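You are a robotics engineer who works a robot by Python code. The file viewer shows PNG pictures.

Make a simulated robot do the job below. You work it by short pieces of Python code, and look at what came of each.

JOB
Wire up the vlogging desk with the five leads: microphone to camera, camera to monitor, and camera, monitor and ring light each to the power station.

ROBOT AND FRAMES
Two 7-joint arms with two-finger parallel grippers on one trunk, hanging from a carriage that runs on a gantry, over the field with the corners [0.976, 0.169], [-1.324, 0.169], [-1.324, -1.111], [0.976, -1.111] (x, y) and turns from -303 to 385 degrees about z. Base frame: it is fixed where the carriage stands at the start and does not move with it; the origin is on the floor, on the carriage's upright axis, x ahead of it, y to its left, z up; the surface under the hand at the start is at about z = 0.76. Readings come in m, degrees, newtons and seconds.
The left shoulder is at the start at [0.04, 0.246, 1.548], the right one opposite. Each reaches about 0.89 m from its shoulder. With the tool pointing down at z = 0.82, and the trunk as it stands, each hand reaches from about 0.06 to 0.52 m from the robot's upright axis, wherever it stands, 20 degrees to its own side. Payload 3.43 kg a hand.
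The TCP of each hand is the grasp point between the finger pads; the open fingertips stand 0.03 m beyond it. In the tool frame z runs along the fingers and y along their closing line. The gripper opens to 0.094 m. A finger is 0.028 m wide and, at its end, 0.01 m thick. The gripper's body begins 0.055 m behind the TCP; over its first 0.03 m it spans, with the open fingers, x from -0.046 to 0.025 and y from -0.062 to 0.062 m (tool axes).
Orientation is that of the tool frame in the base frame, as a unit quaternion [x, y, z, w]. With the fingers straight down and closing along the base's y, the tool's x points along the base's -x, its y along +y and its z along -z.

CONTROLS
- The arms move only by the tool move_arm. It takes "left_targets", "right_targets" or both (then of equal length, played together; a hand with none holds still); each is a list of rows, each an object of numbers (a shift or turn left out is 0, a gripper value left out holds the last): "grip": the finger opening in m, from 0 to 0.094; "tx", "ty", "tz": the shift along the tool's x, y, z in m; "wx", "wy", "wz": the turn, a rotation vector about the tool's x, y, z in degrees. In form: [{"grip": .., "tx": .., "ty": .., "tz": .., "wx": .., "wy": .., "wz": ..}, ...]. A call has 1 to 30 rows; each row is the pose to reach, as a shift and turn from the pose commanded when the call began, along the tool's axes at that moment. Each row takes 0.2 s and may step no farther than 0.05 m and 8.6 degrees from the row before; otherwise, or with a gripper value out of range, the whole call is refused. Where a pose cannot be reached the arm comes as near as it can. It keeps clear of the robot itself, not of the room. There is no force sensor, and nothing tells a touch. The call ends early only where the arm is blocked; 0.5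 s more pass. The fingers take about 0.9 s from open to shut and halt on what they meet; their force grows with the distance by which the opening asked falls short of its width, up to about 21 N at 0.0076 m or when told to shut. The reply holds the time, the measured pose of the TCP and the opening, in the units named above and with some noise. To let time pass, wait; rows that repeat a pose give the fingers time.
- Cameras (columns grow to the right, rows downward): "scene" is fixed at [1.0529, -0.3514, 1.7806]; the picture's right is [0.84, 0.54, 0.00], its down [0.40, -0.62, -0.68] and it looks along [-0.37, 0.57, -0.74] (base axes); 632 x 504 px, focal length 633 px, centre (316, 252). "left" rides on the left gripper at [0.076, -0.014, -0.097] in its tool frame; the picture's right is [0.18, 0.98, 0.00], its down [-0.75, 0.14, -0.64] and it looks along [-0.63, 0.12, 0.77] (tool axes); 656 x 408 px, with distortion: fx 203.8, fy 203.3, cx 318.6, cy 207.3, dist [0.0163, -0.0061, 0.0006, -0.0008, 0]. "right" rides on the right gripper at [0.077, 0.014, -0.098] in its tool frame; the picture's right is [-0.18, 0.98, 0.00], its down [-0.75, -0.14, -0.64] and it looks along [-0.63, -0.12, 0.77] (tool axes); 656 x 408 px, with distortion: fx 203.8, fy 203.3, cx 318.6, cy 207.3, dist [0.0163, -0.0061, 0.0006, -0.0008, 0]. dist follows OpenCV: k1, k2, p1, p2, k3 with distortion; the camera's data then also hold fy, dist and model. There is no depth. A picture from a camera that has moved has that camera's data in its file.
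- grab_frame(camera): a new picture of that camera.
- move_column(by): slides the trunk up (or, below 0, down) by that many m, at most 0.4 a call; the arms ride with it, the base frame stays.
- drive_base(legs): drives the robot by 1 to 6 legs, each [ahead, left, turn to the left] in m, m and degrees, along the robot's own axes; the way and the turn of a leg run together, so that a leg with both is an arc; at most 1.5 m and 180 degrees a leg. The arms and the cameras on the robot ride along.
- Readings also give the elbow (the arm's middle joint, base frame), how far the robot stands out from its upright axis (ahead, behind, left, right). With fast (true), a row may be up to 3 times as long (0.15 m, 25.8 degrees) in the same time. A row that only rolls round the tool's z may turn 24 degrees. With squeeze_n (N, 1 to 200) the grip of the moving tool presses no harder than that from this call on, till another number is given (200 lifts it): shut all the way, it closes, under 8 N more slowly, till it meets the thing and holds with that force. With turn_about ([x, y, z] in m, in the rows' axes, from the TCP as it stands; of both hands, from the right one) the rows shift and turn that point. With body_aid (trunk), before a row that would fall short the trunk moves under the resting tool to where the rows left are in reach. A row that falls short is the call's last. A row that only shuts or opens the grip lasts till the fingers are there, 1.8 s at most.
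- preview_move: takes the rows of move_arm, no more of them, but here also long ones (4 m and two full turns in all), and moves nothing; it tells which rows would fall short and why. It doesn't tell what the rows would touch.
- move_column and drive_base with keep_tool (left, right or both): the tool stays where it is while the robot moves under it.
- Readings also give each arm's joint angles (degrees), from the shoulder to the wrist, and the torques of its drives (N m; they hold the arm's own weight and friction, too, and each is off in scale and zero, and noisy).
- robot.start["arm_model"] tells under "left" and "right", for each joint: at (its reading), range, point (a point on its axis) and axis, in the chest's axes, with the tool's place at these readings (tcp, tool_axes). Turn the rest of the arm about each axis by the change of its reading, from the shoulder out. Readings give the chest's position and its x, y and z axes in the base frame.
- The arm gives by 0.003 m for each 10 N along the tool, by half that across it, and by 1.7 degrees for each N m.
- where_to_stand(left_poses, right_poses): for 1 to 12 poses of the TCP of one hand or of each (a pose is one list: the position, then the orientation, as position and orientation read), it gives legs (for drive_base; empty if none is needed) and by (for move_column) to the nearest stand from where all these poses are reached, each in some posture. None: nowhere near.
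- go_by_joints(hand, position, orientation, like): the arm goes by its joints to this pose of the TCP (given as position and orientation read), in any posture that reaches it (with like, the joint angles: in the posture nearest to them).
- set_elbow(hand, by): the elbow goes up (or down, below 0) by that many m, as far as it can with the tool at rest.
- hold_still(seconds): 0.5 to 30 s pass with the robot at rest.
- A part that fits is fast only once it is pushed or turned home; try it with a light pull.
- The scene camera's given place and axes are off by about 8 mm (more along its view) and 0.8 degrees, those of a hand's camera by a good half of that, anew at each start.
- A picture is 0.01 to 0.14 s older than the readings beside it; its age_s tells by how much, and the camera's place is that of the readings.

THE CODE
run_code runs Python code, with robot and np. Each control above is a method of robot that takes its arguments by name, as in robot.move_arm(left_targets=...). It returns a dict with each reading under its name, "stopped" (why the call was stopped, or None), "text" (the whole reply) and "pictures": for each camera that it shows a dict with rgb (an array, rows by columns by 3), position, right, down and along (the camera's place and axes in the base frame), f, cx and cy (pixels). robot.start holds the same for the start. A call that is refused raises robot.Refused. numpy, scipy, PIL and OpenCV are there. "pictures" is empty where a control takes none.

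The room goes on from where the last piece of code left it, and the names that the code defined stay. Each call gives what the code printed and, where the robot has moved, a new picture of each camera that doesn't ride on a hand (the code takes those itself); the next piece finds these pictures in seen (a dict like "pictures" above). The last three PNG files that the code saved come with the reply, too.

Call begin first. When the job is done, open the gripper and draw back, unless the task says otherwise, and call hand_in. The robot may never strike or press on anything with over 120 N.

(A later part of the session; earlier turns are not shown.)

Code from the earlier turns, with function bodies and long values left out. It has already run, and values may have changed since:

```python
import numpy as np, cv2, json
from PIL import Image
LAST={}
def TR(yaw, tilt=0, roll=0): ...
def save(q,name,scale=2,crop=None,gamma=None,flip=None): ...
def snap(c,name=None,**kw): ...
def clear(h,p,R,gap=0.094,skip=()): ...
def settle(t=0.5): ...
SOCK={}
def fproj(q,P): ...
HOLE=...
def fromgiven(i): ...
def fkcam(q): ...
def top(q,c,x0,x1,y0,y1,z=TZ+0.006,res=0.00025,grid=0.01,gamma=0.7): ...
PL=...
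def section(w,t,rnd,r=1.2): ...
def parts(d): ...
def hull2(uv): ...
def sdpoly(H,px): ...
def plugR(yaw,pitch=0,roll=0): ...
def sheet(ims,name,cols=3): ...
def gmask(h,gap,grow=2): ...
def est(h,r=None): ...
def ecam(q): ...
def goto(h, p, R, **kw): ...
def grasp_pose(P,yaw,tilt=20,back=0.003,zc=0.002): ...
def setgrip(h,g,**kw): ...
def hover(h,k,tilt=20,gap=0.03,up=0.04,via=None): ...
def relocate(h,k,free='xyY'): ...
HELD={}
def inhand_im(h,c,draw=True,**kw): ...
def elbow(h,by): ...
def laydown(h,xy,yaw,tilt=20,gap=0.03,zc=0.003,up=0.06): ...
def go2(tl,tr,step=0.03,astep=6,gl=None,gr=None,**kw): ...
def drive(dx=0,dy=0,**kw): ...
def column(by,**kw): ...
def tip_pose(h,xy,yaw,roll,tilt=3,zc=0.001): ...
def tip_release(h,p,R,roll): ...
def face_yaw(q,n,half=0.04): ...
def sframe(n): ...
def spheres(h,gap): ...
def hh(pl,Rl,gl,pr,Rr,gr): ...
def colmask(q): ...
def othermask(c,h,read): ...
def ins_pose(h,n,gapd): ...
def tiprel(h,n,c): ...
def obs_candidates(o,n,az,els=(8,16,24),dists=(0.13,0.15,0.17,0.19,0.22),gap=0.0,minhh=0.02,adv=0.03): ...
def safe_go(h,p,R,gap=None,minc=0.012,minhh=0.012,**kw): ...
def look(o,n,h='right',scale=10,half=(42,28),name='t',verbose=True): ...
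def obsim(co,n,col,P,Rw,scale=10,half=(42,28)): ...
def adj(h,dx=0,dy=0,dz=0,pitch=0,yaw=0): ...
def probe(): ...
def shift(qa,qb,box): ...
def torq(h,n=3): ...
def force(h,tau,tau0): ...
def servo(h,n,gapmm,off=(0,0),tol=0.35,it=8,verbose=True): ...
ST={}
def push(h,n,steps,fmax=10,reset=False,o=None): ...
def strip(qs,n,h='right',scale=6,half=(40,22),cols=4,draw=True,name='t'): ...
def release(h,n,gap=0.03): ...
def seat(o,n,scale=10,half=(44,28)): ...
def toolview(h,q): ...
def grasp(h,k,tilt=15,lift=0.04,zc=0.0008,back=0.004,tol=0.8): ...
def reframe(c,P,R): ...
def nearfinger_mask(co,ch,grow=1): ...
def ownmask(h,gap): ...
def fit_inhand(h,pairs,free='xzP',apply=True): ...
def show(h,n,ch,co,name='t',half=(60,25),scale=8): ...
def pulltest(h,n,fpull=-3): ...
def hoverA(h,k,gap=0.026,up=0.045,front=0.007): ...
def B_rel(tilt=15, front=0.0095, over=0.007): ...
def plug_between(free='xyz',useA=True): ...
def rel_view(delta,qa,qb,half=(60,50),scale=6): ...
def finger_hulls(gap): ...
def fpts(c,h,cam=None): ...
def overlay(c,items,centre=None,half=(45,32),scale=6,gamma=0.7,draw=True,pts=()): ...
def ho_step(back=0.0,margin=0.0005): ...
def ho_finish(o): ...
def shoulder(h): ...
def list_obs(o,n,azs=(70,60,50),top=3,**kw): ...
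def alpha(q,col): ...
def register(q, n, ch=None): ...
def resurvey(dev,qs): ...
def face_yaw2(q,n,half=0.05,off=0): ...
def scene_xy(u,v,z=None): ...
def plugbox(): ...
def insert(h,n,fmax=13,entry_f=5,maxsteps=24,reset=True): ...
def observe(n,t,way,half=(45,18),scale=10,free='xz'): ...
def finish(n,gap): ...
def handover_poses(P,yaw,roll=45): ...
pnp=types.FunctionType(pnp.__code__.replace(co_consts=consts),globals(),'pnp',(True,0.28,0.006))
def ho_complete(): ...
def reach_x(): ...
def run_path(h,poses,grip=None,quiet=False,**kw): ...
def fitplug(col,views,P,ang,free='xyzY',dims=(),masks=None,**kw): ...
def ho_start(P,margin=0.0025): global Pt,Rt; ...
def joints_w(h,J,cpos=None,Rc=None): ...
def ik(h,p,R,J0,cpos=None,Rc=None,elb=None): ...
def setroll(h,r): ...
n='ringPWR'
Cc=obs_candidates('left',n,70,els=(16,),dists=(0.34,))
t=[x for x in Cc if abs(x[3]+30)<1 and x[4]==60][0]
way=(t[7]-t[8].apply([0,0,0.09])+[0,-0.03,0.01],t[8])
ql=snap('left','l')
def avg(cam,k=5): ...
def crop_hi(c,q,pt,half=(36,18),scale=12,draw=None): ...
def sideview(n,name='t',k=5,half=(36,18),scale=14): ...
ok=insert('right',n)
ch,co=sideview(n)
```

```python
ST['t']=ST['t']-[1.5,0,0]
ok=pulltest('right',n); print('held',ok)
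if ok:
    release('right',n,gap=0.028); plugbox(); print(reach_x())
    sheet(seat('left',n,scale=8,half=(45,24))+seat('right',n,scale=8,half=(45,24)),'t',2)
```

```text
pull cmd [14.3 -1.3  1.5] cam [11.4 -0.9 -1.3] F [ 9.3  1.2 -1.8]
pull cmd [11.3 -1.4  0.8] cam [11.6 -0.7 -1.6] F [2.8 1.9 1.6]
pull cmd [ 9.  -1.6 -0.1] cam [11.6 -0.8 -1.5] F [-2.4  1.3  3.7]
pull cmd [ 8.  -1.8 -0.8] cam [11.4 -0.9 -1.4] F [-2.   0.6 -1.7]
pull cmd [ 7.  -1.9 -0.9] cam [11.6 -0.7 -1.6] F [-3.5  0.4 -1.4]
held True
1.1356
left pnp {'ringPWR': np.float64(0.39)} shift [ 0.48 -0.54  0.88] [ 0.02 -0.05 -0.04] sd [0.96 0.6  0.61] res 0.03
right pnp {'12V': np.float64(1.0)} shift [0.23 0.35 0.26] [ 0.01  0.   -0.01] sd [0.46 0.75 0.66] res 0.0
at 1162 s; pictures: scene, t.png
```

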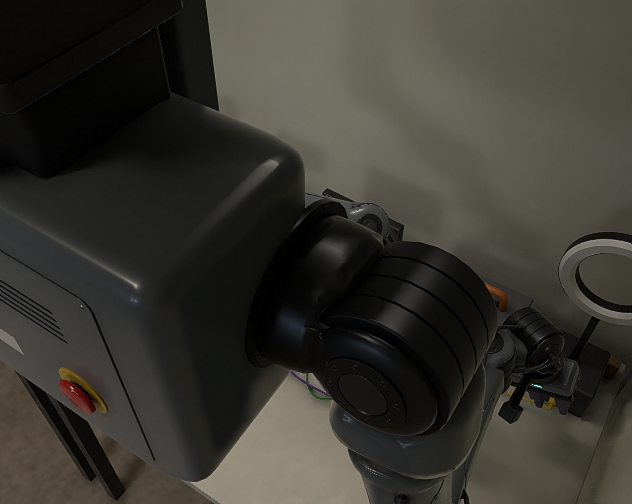

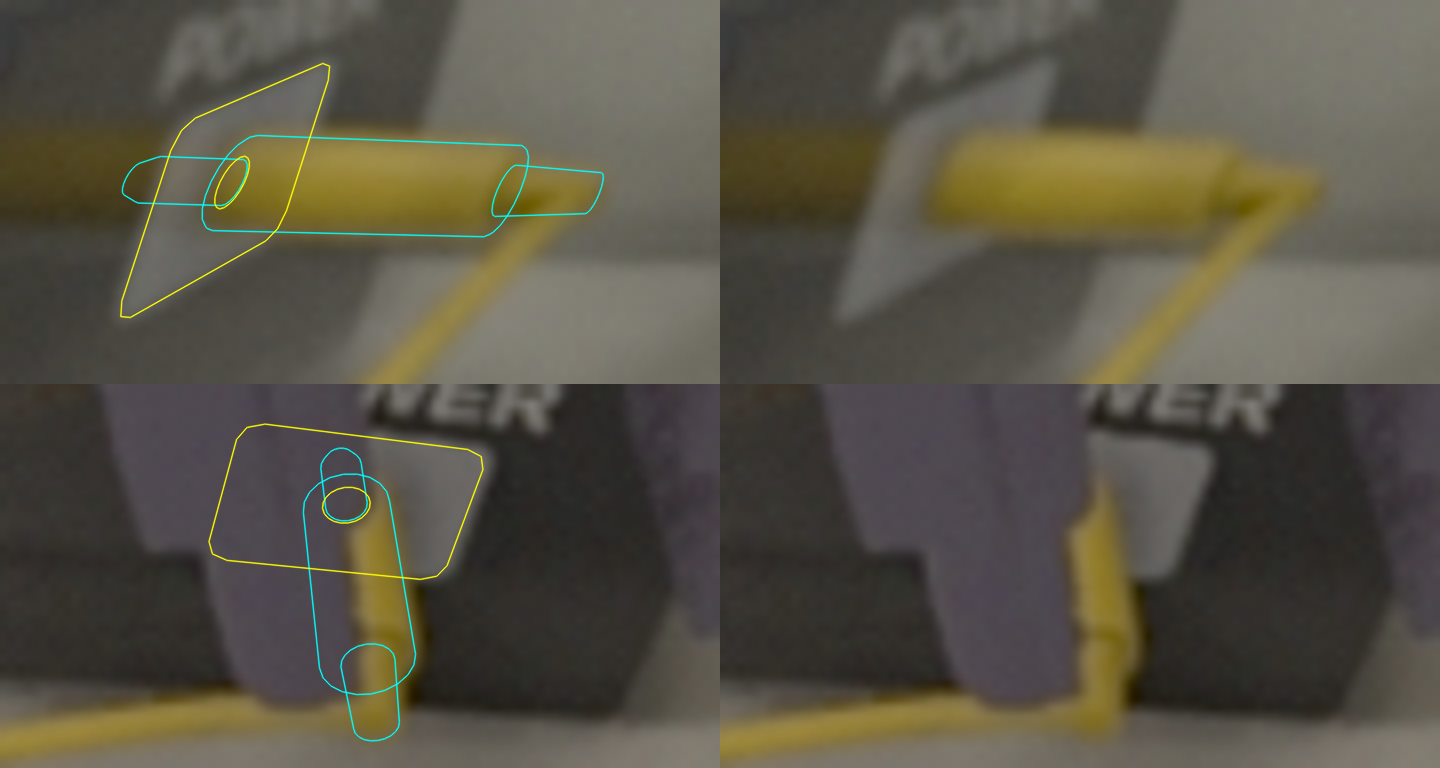

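```python
safe_go('left',*way,quiet=True); safe_go('left',[0.74,0.15,0.97],TR(20,45),quiet=True); safe_go('left',[0.62,0.15,0.96],TR(70,30))
safe_go('right',[1.05,0.24,0.89],TR(90,15,-15)); print(reach_x())
drive(-0.05,-0.05); print(reach_x(),LAST['right_elbow'])
safe_go('right',[0.98,0.2,0.87],TR(90,5)); settle(); print(reach_x(),LAST['right_elbow'])
q=snap('right','r'); c=ecam(q)
save(top(q,c,0.86,1.2,0.06,0.36,res=0.00033),'t',1)
```

```text
left at [0.6218 0.1484 0.96  ] err mm [ 1.8 -1.6  0. ] ang 0.16 gap 0.0001 J [5.4, 46.0, -68.4, 128.7, 12.1, -68.7, 45.3]
right at [1.0522 0.2409 0.8903] err mm [2.2 0.9 0.3] ang 0.11 gap 0.0279 J [-13.4, 10.5, -10.9, 105.4, 42.4, -74.8, -30.4]
1.0906
drive None [0.6706, -0.1973, 89.9] [0.5692 0.0981 0.9592] [1.0001 0.1909 0.8909] [0.416, 0.094, 0.546, 0.365]
1.0356 [0.9776, -0.2033, 1.0911]
right at [0.9806 0.1979 0.8687] err mm [ 0.6 -2.1 -1.3] ang 0.36 gap 0.0279 J [-6.3, -3.7, 6.5, 98.0, 30.0, -85.4, -36.9]
1.0325 [0.9017, -0.1615, 1.0831]
at 1173 s; pictures: scene, r.png, t.png
```

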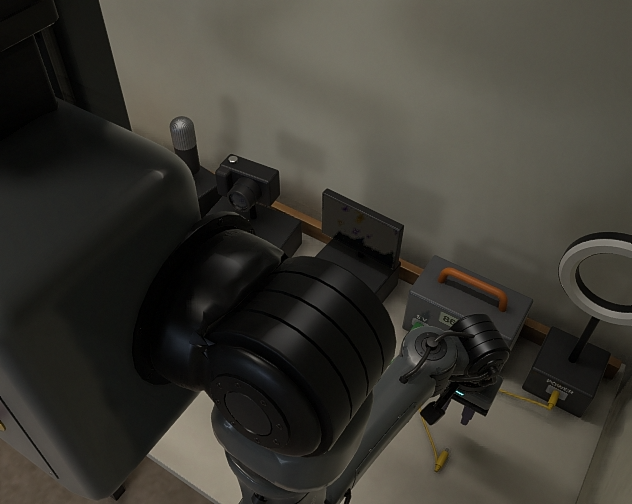

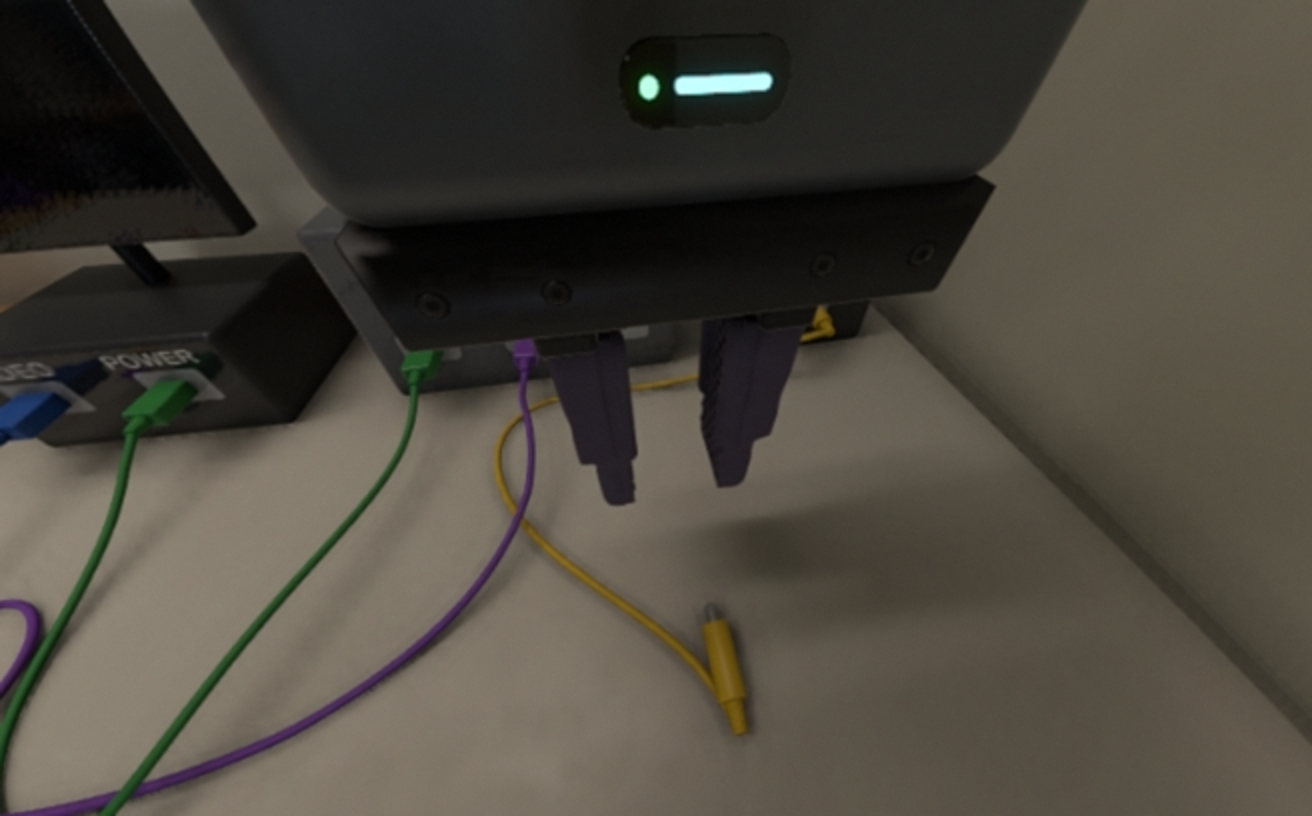

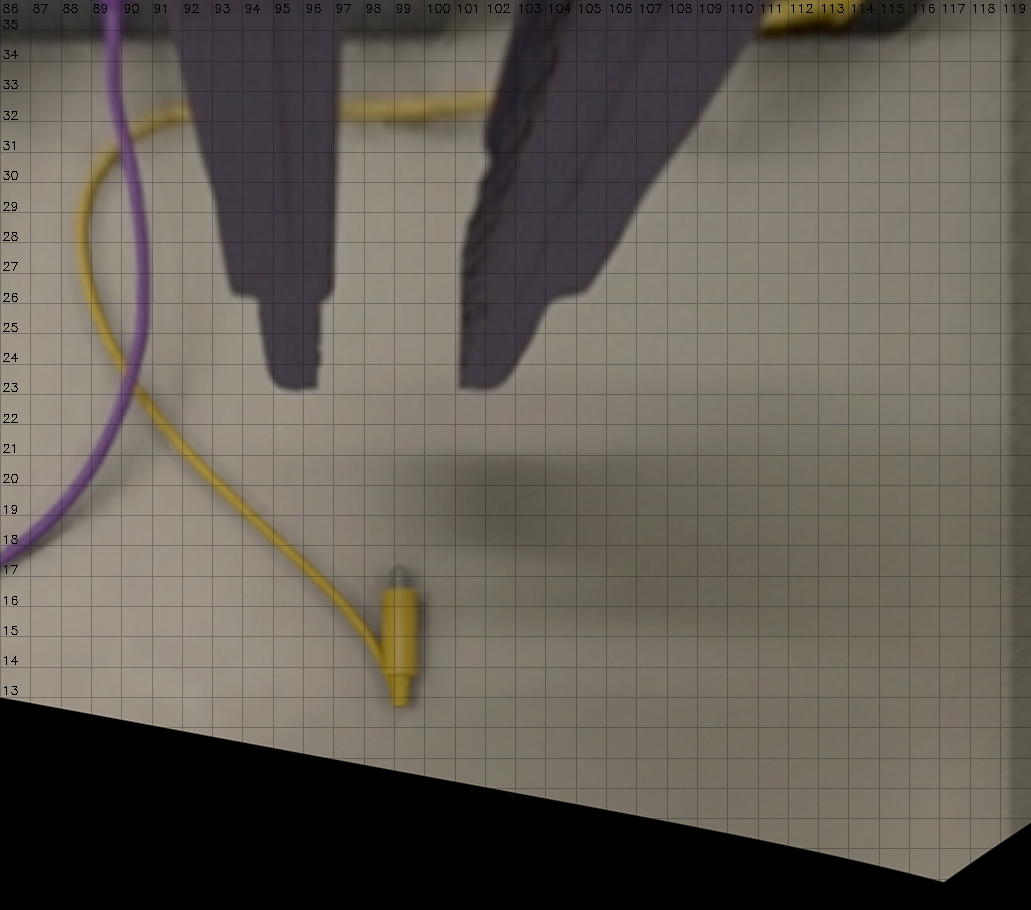

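```python
a=[relocate('right','y1')]
a.append(hoverA('right','y1',gap=0.018,up=0.035,front=0.006))
a+=grasp('right','y1',tilt=0,lift=0.03,zc=0.0026,back=-0.022)
print(reach_x()); sheet(a,'t',4)
```

```text
y1 [0.9917 0.1649 0.7659] [90.3  0.   0. ] moved [-0.1 -0.4  0. ] e 0.193 J [-6.3, -3.7, 6.5, 98.0, 30.0, -85.3, -36.9]
y1 [0.9918 0.1651 0.7659] [89.9  0.   0. ] moved [0.1 0.2 0. ] e 0.202 J [-6.5, -4.5, 9.9, 91.5, 27.7, -83.4, -38.3]
grasp err (along, side, up) [-0.3 -0.6  0.8] plates 1
gap 0.0109 0.0108 plug in tool [ 7.7  0.  27.7]
1.0434999999999999
at 1181 s; pictures: scene
```

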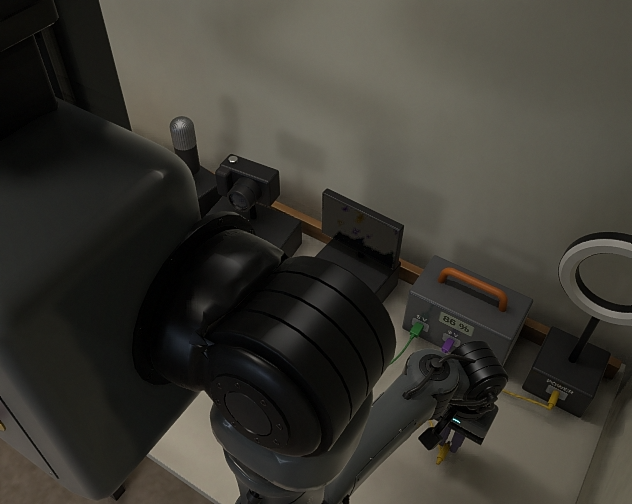

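```python
sheet(a,'t',2); snap('right','r')
```

```text
at 1181 s; pictures: t.png, r.png
```

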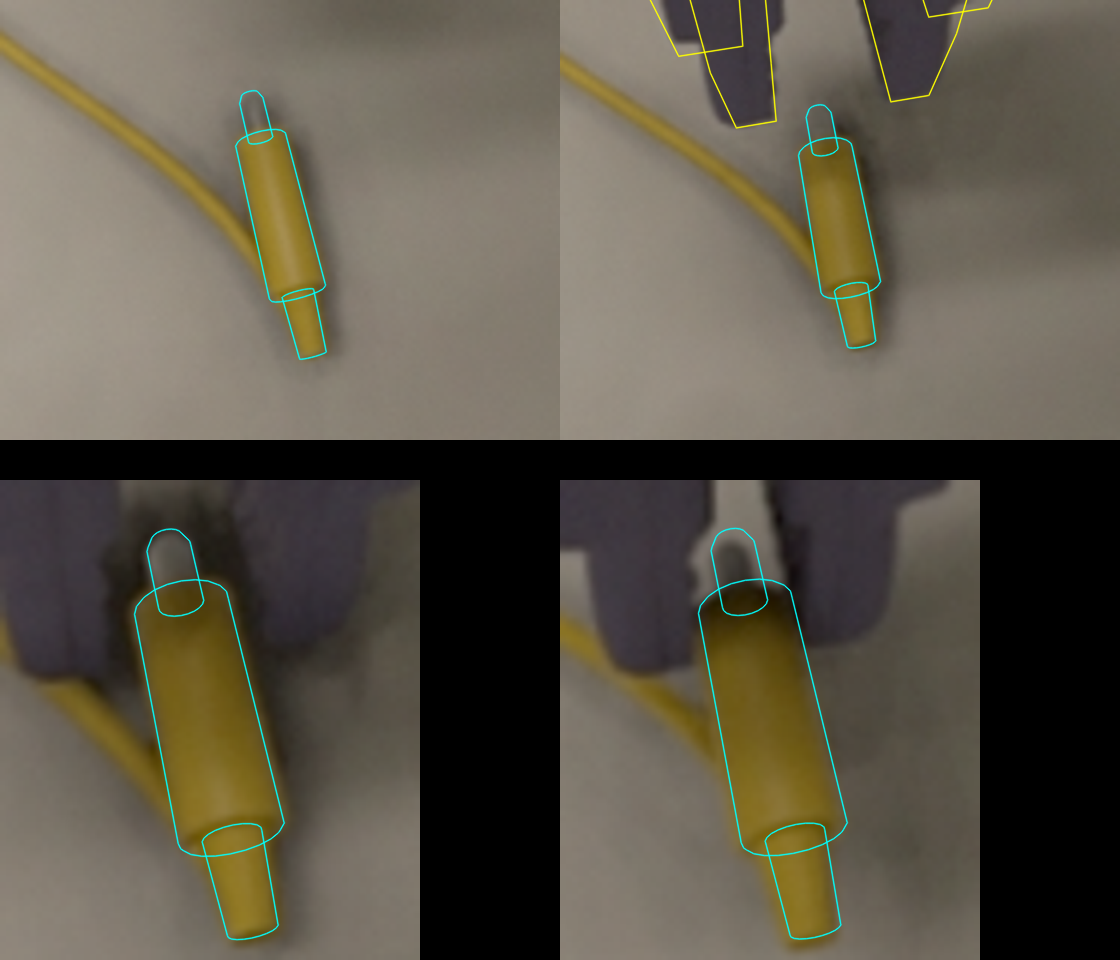

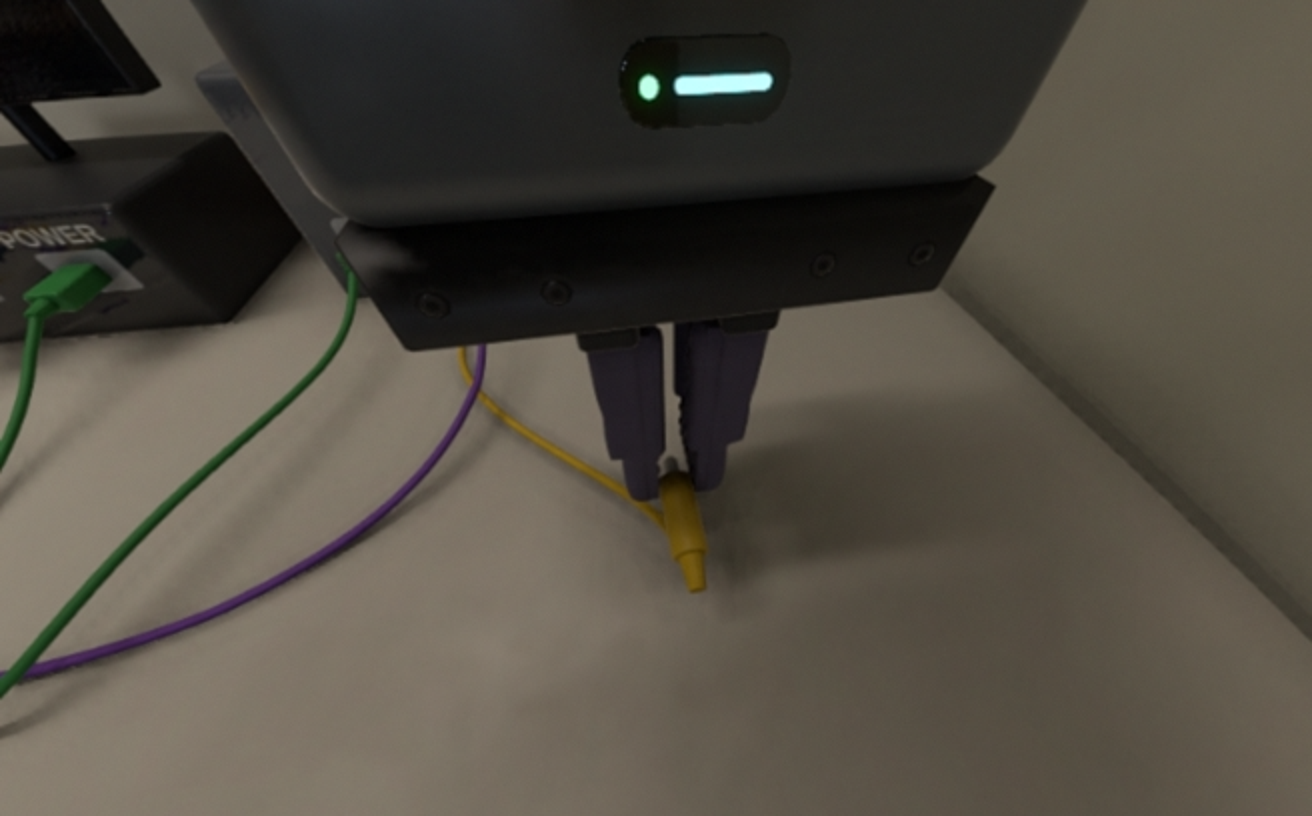

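```python
safe_go('right',[1.03,0.10,0.86],TR(90,0),step=0.02); print(reach_x())
safe_go('right',[1.03,0.025,0.87],TR(90,0),step=0.02); print(reach_x()); settle()
snap('right','r')
```

```text
right at [1.0313 0.0966 0.858 ] err mm [ 1.3 -3.4 -2. ] ang 0.23 gap 0.0108 J [-17.2, -6.7, 17.4, 106.4, 24.8, -87.8, -43.4]
1.0835
right at [1.0311 0.0257 0.8689] err mm [ 1.1  0.7 -1.1] ang 0.23 gap 0.0108 J [-24.5, -11.7, 17.6, 114.5, 48.0, -86.3, -68.7]
1.0785
at 1186 s; pictures: scene, r.png
```

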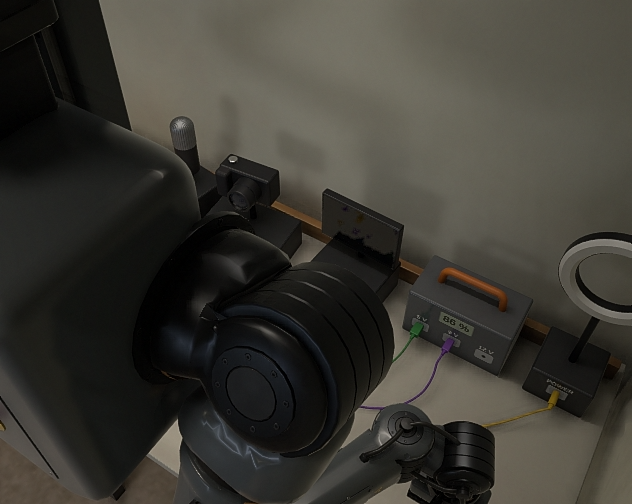

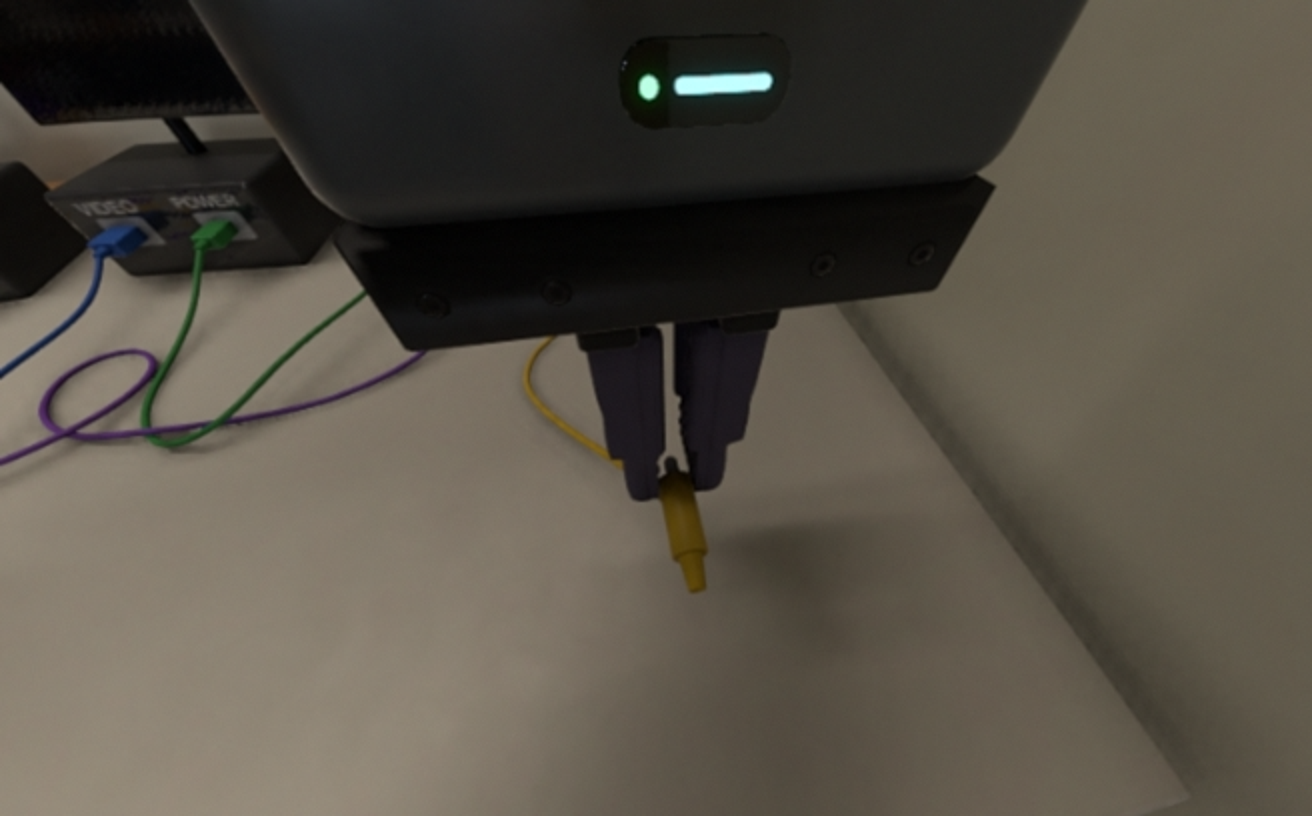

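```python
elbow('right',0.03)
safe_go('right',[0.97,0.05,0.93],TR(90,0),step=0.02); print(reach_x())
safe_go('right',[0.90,0.10,0.95],TR(90,0),step=0.02); print(reach_x()); settle()
snap('right','r'); snap('left','l')
```

```text
right elbow [0.8619, -0.2666, 1.1046] [-24.5, -11.7, 17.7, 114.4, 47.9, -86.3, -68.7] [0.324, 0.143, 0.546, 0.408] None
right at [0.969  0.0473 0.9307] err mm [-1.  -2.7  0.7] ang 0.23 gap 0.0108 J [-28.4, 12.7, -9.4, 124.9, 55.2, -98.0, -40.5]
1.0485
right at [0.9011 0.0954 0.9508] err mm [ 1.1 -4.6  0.8] ang 0.11 gap 0.0108 J [-22.9, 5.1, -7.6, 124.8, 8.9, -101.5, 0.3]
0.9995
at 1194 s; pictures: scene, r.png, l.png
```

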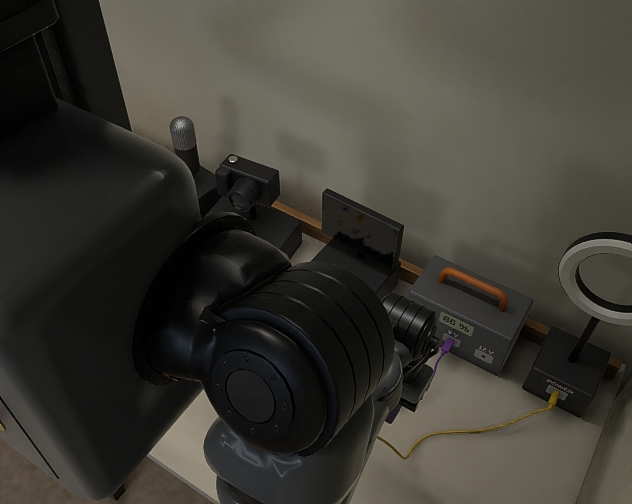

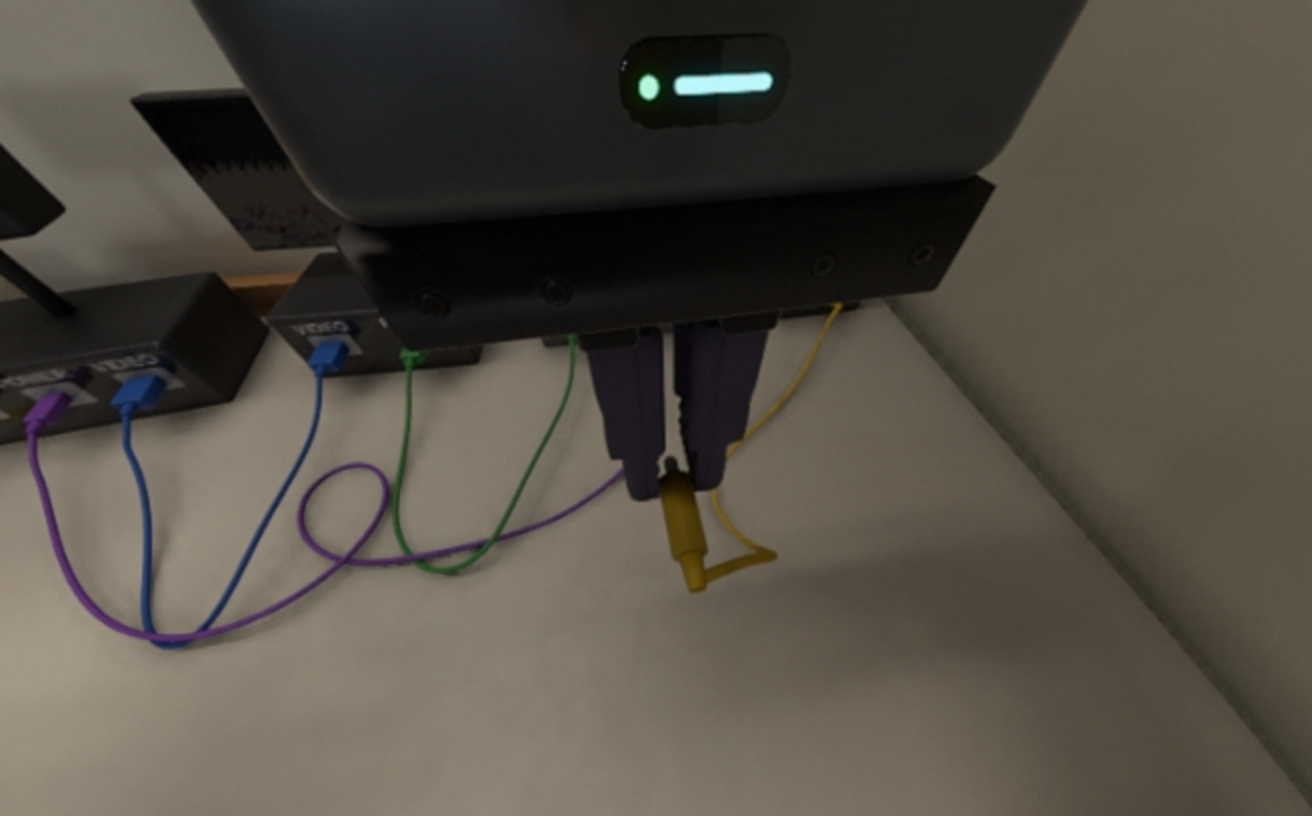

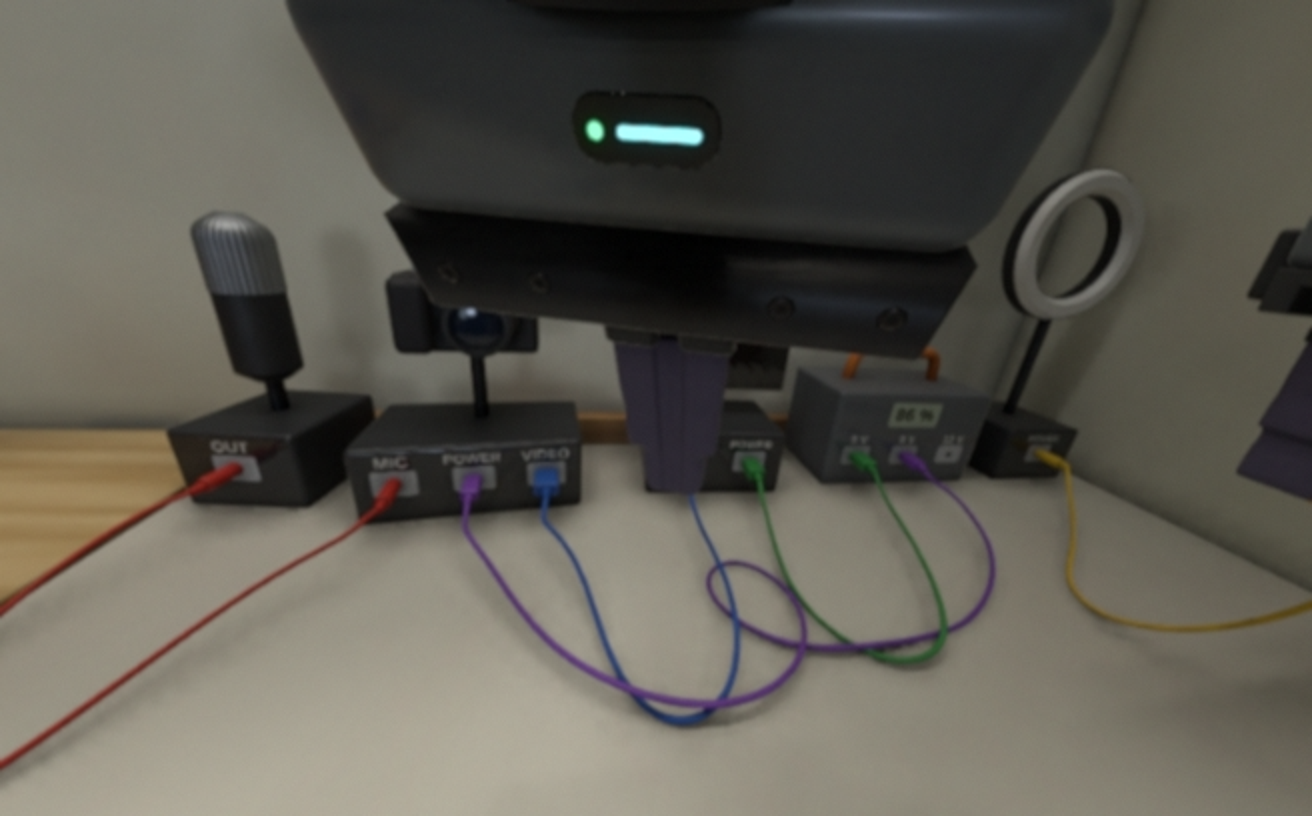

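```python
safe_go('right',[0.85,0.10,0.92],TR(95,0),step=0.02)
safe_go('right',[0.85,0.20,0.91],TR(100,0),step=0.02)
safe_go('right',[0.92,0.235,0.87],TR(100,0),step=0.02); print(reach_x()); settle()
snap('right','r'); snap('left','l')
```

```text
right at [0.8505 0.0966 0.9207] err mm [ 0.5 -3.4  0.7] ang 0.13 gap 0.0109 J [-20.9, 7.7, -16.9, 119.2, 7.3, -97.0, 6.5]
right at [0.8503 0.1982 0.9135] err mm [ 0.3 -1.8  3.5] ang 0.29 gap 0.0109 J [-4.9, 1.6, -12.2, 103.3, 4.1, -98.3, -1.6]
right at [0.92   0.2351 0.869 ] err mm [ 0.   0.1 -1. ] ang 0.26 gap 0.0109 J [-0.2, -0.1, 0.0, 91.3, 1.0, -91.2, -10.8]
0.9735
at 1201 s; pictures: scene, r.png, l.png
```

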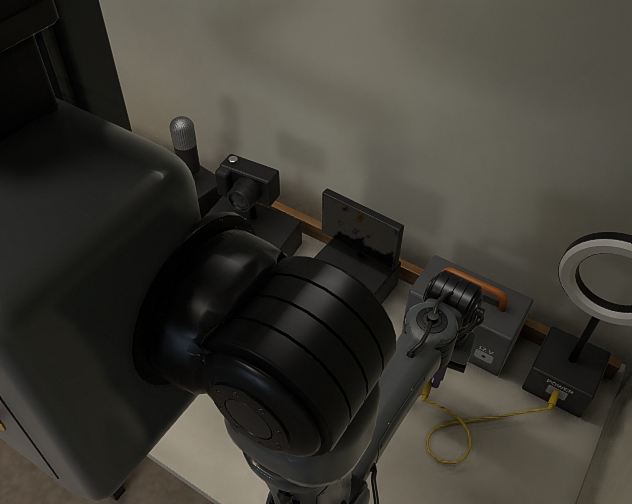

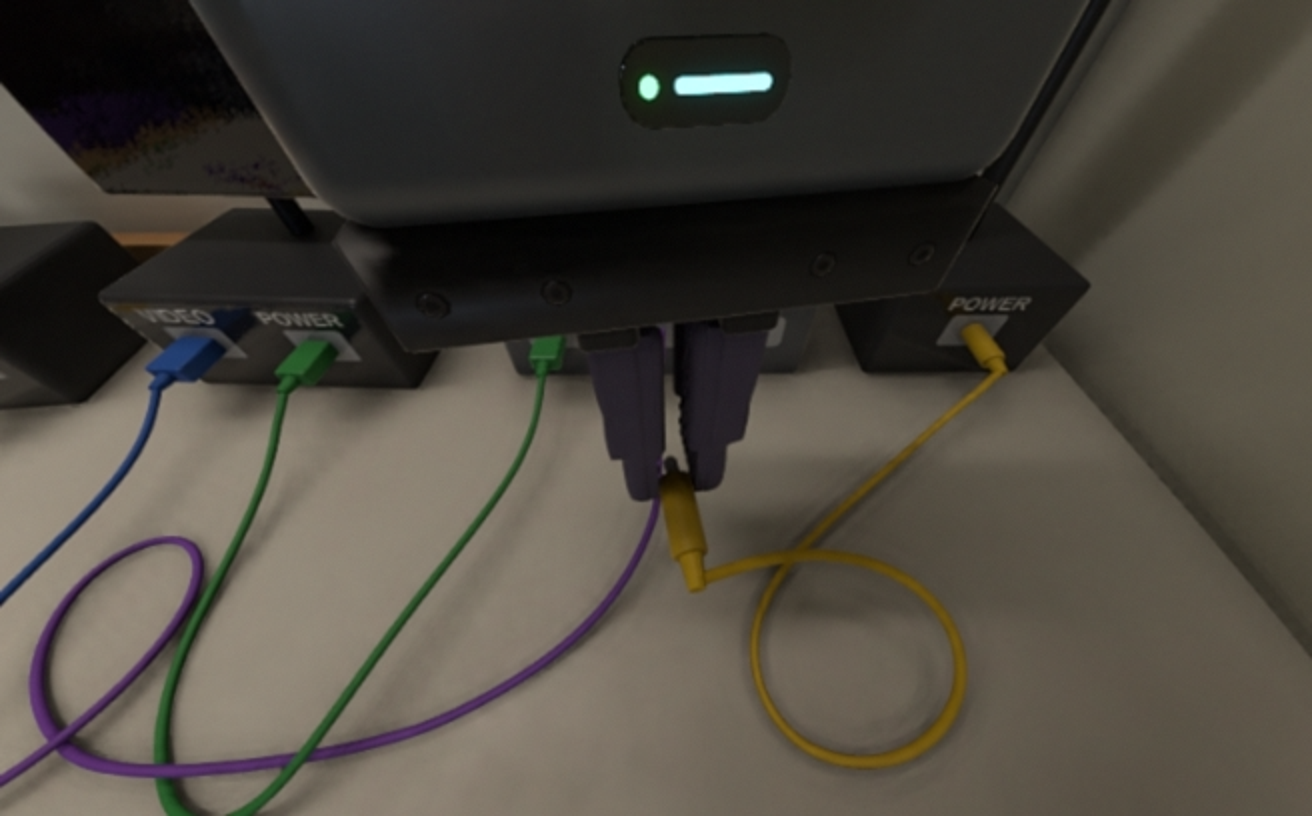

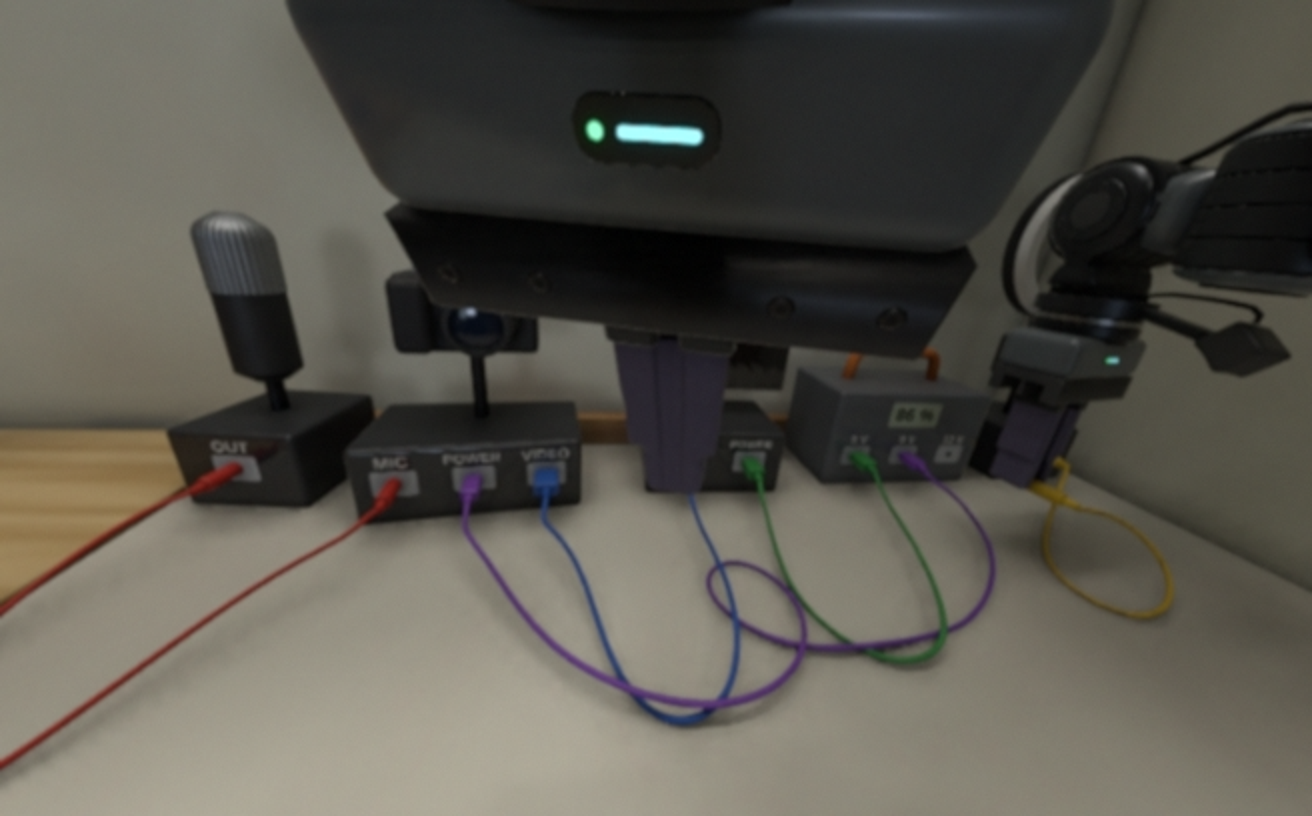

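```python
laydown('right',[0.95,0.265],100,tilt=0,gap=0.02,zc=0.0035,up=0.05)
q=snap('right','r'); c=ecam(q)
a=[relocate('right','y1')]
save(top(q,c,0.86,1.1,0.1,0.33,res=0.00033),'t',1); sheet(a,'u',1)
```

```text
y1 [0.9491 0.2643 0.7659] [99.9  0.  -0.5] moved [-1.3 -1.3  0. ] e 0.116 J [6.8, 0.8, 3.4, 79.0, -0.5, -85.6, -12.8]
at 1208 s; pictures: scene, r.png, t.png, u.png
```

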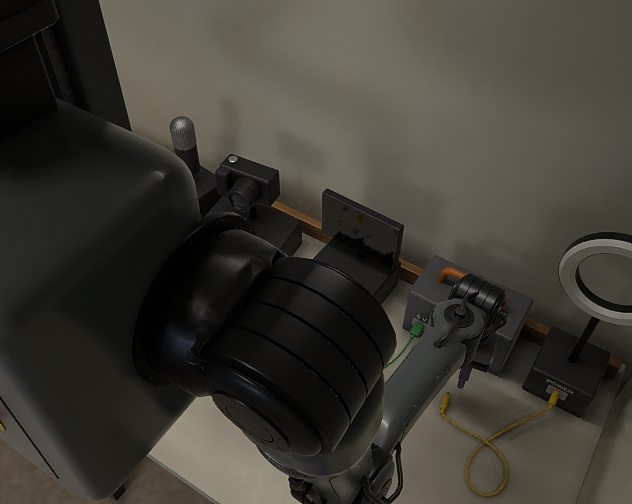

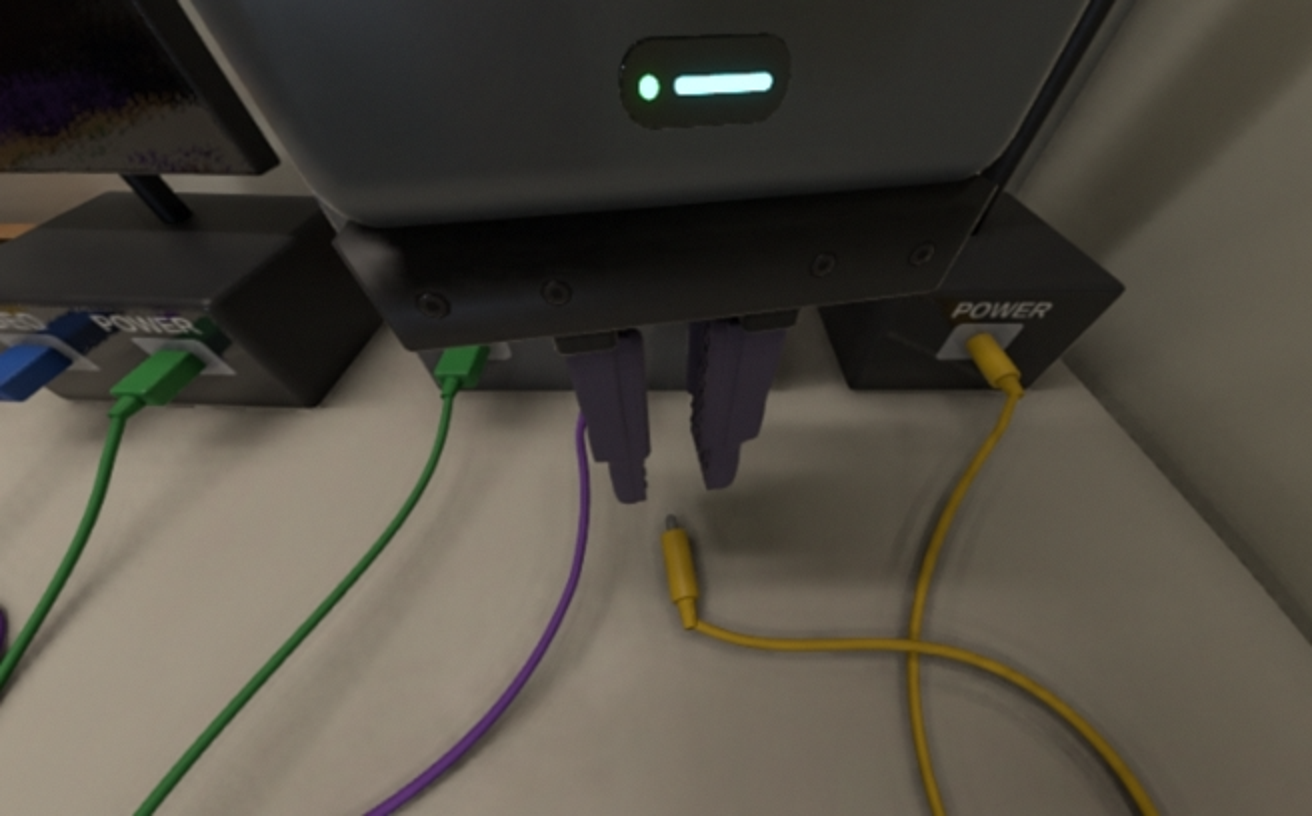

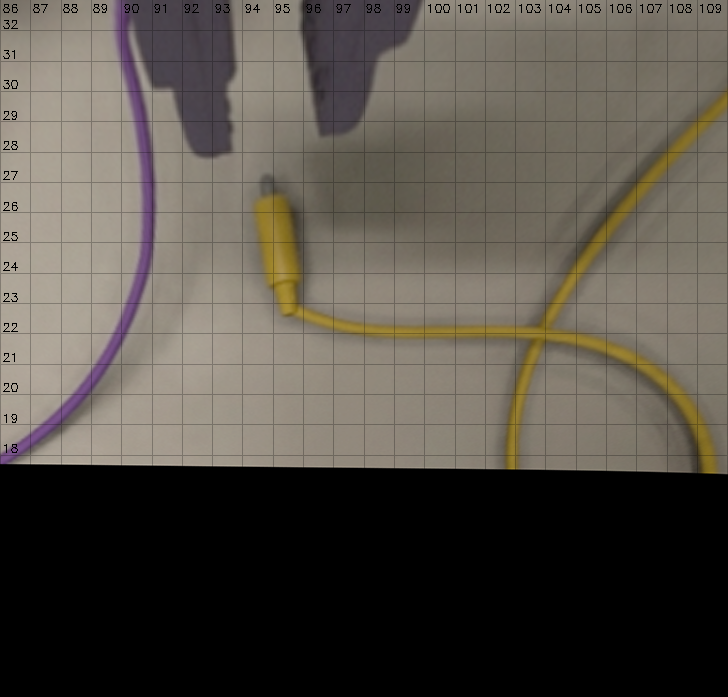

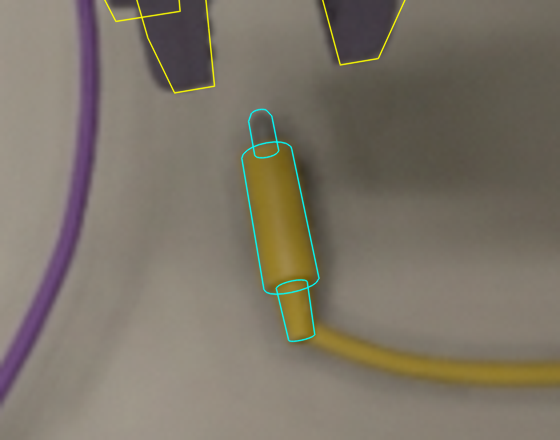

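```python
a=[hover('right','y1',tilt=17,gap=0.022,up=0.03)]
a+=grasp('right','y1',tilt=17,lift=0.04,zc=0.0008,back=0.004)
sheet(a,'t',3)
n='12V'; p,R=ins_pose('right',n,0.012); print(clear('right',*ins_pose('right',n,-0.0095),0.028,skip=()))
safe_go('right',p-sframe(n).apply([0.025,0,-0.008]),R)
goto('right',p,R,step=0.015); settle()
print(reach_x(),LAST['right_elbow'],LAST['right_joint angles'])
ch=pnp(snap('right','r')); print(tiprel('right',n,ch))
C=list_obs('left',n,azs=(80,70,60,50,42),top=2,els=(8,16,24))
```

```text
clear (np.float64(0.012793723425337779), 'plug9V', 9)
y1 [0.9487 0.2637 0.7659] [100.4   0.   -0.5] moved [-0.3 -0.6  0. ] e 0.125 J [-6.3, -5.7, 13.0, 90.2, -7.0, -67.1, -17.2]
no plates
grasp err (along, side, up) [-1.5  0.7  0.7] plates 0
grasp err (along, side, up) [ 0.3  0.2 -1.1] plates 1
no plates
grasp err (along, side, up) [ 1.   0.4 -1.2] plates 0
gap 0.0109 0.0109 plug in tool [-16.3   0.   32.8]
(np.float64(0.0021433916287983967), 'ps', 1)
right at [0.9742 0.2798 0.8387] err mm [-0.5 -1.4  2.1] ang 0.19 gap 0.0109 J [0.2, -3.9, 12.6, 85.4, -0.8, -68.6, -12.1]
right at [0.9743 0.3066 0.8301] err mm [-1.2 -1.7  3.6] ang 0.34 gap 0.0109 J [4.9, -3.1, 12.6, 78.4, -0.9, -65.9, -11.9]
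1.0215 [0.9084, -0.0998, 1.088] [4.8, -3.1, 12.6, 78.5, -0.9, -65.9, -11.9]
right pnp {'ringPWR': np.float64(0.45)} shift [ 0.54 -0.85 -0.43] [-0.01  0.01 -0.03] sd [0.72 0.75 0.55] res 0.03
(array([-13.2284,   0.1405,   0.674 ]), array([0.027 , 0.1573, 0.2594]))
0 az 50 [ 0.978 16.     0.26  50.05  60.     0.022  0.03 ] [0.8592 0.299  0.8922] 0.64
1 az 50 [ 0.85  16.     0.26  50.05  50.     0.021  0.042] [0.8599 0.2999 0.8684] 0.65
2 az 42 [ 1.209 16.     0.26  78.05  60.     0.022  0.056] [0.8215 0.2964 0.8922] 0.64
3 az 42 [ 1.198 16.     0.26  88.05  50.     0.022  0.067] [0.7978 0.298  0.8684] 0.65
at 1222 s; pictures: scene, t.png, r.png
```

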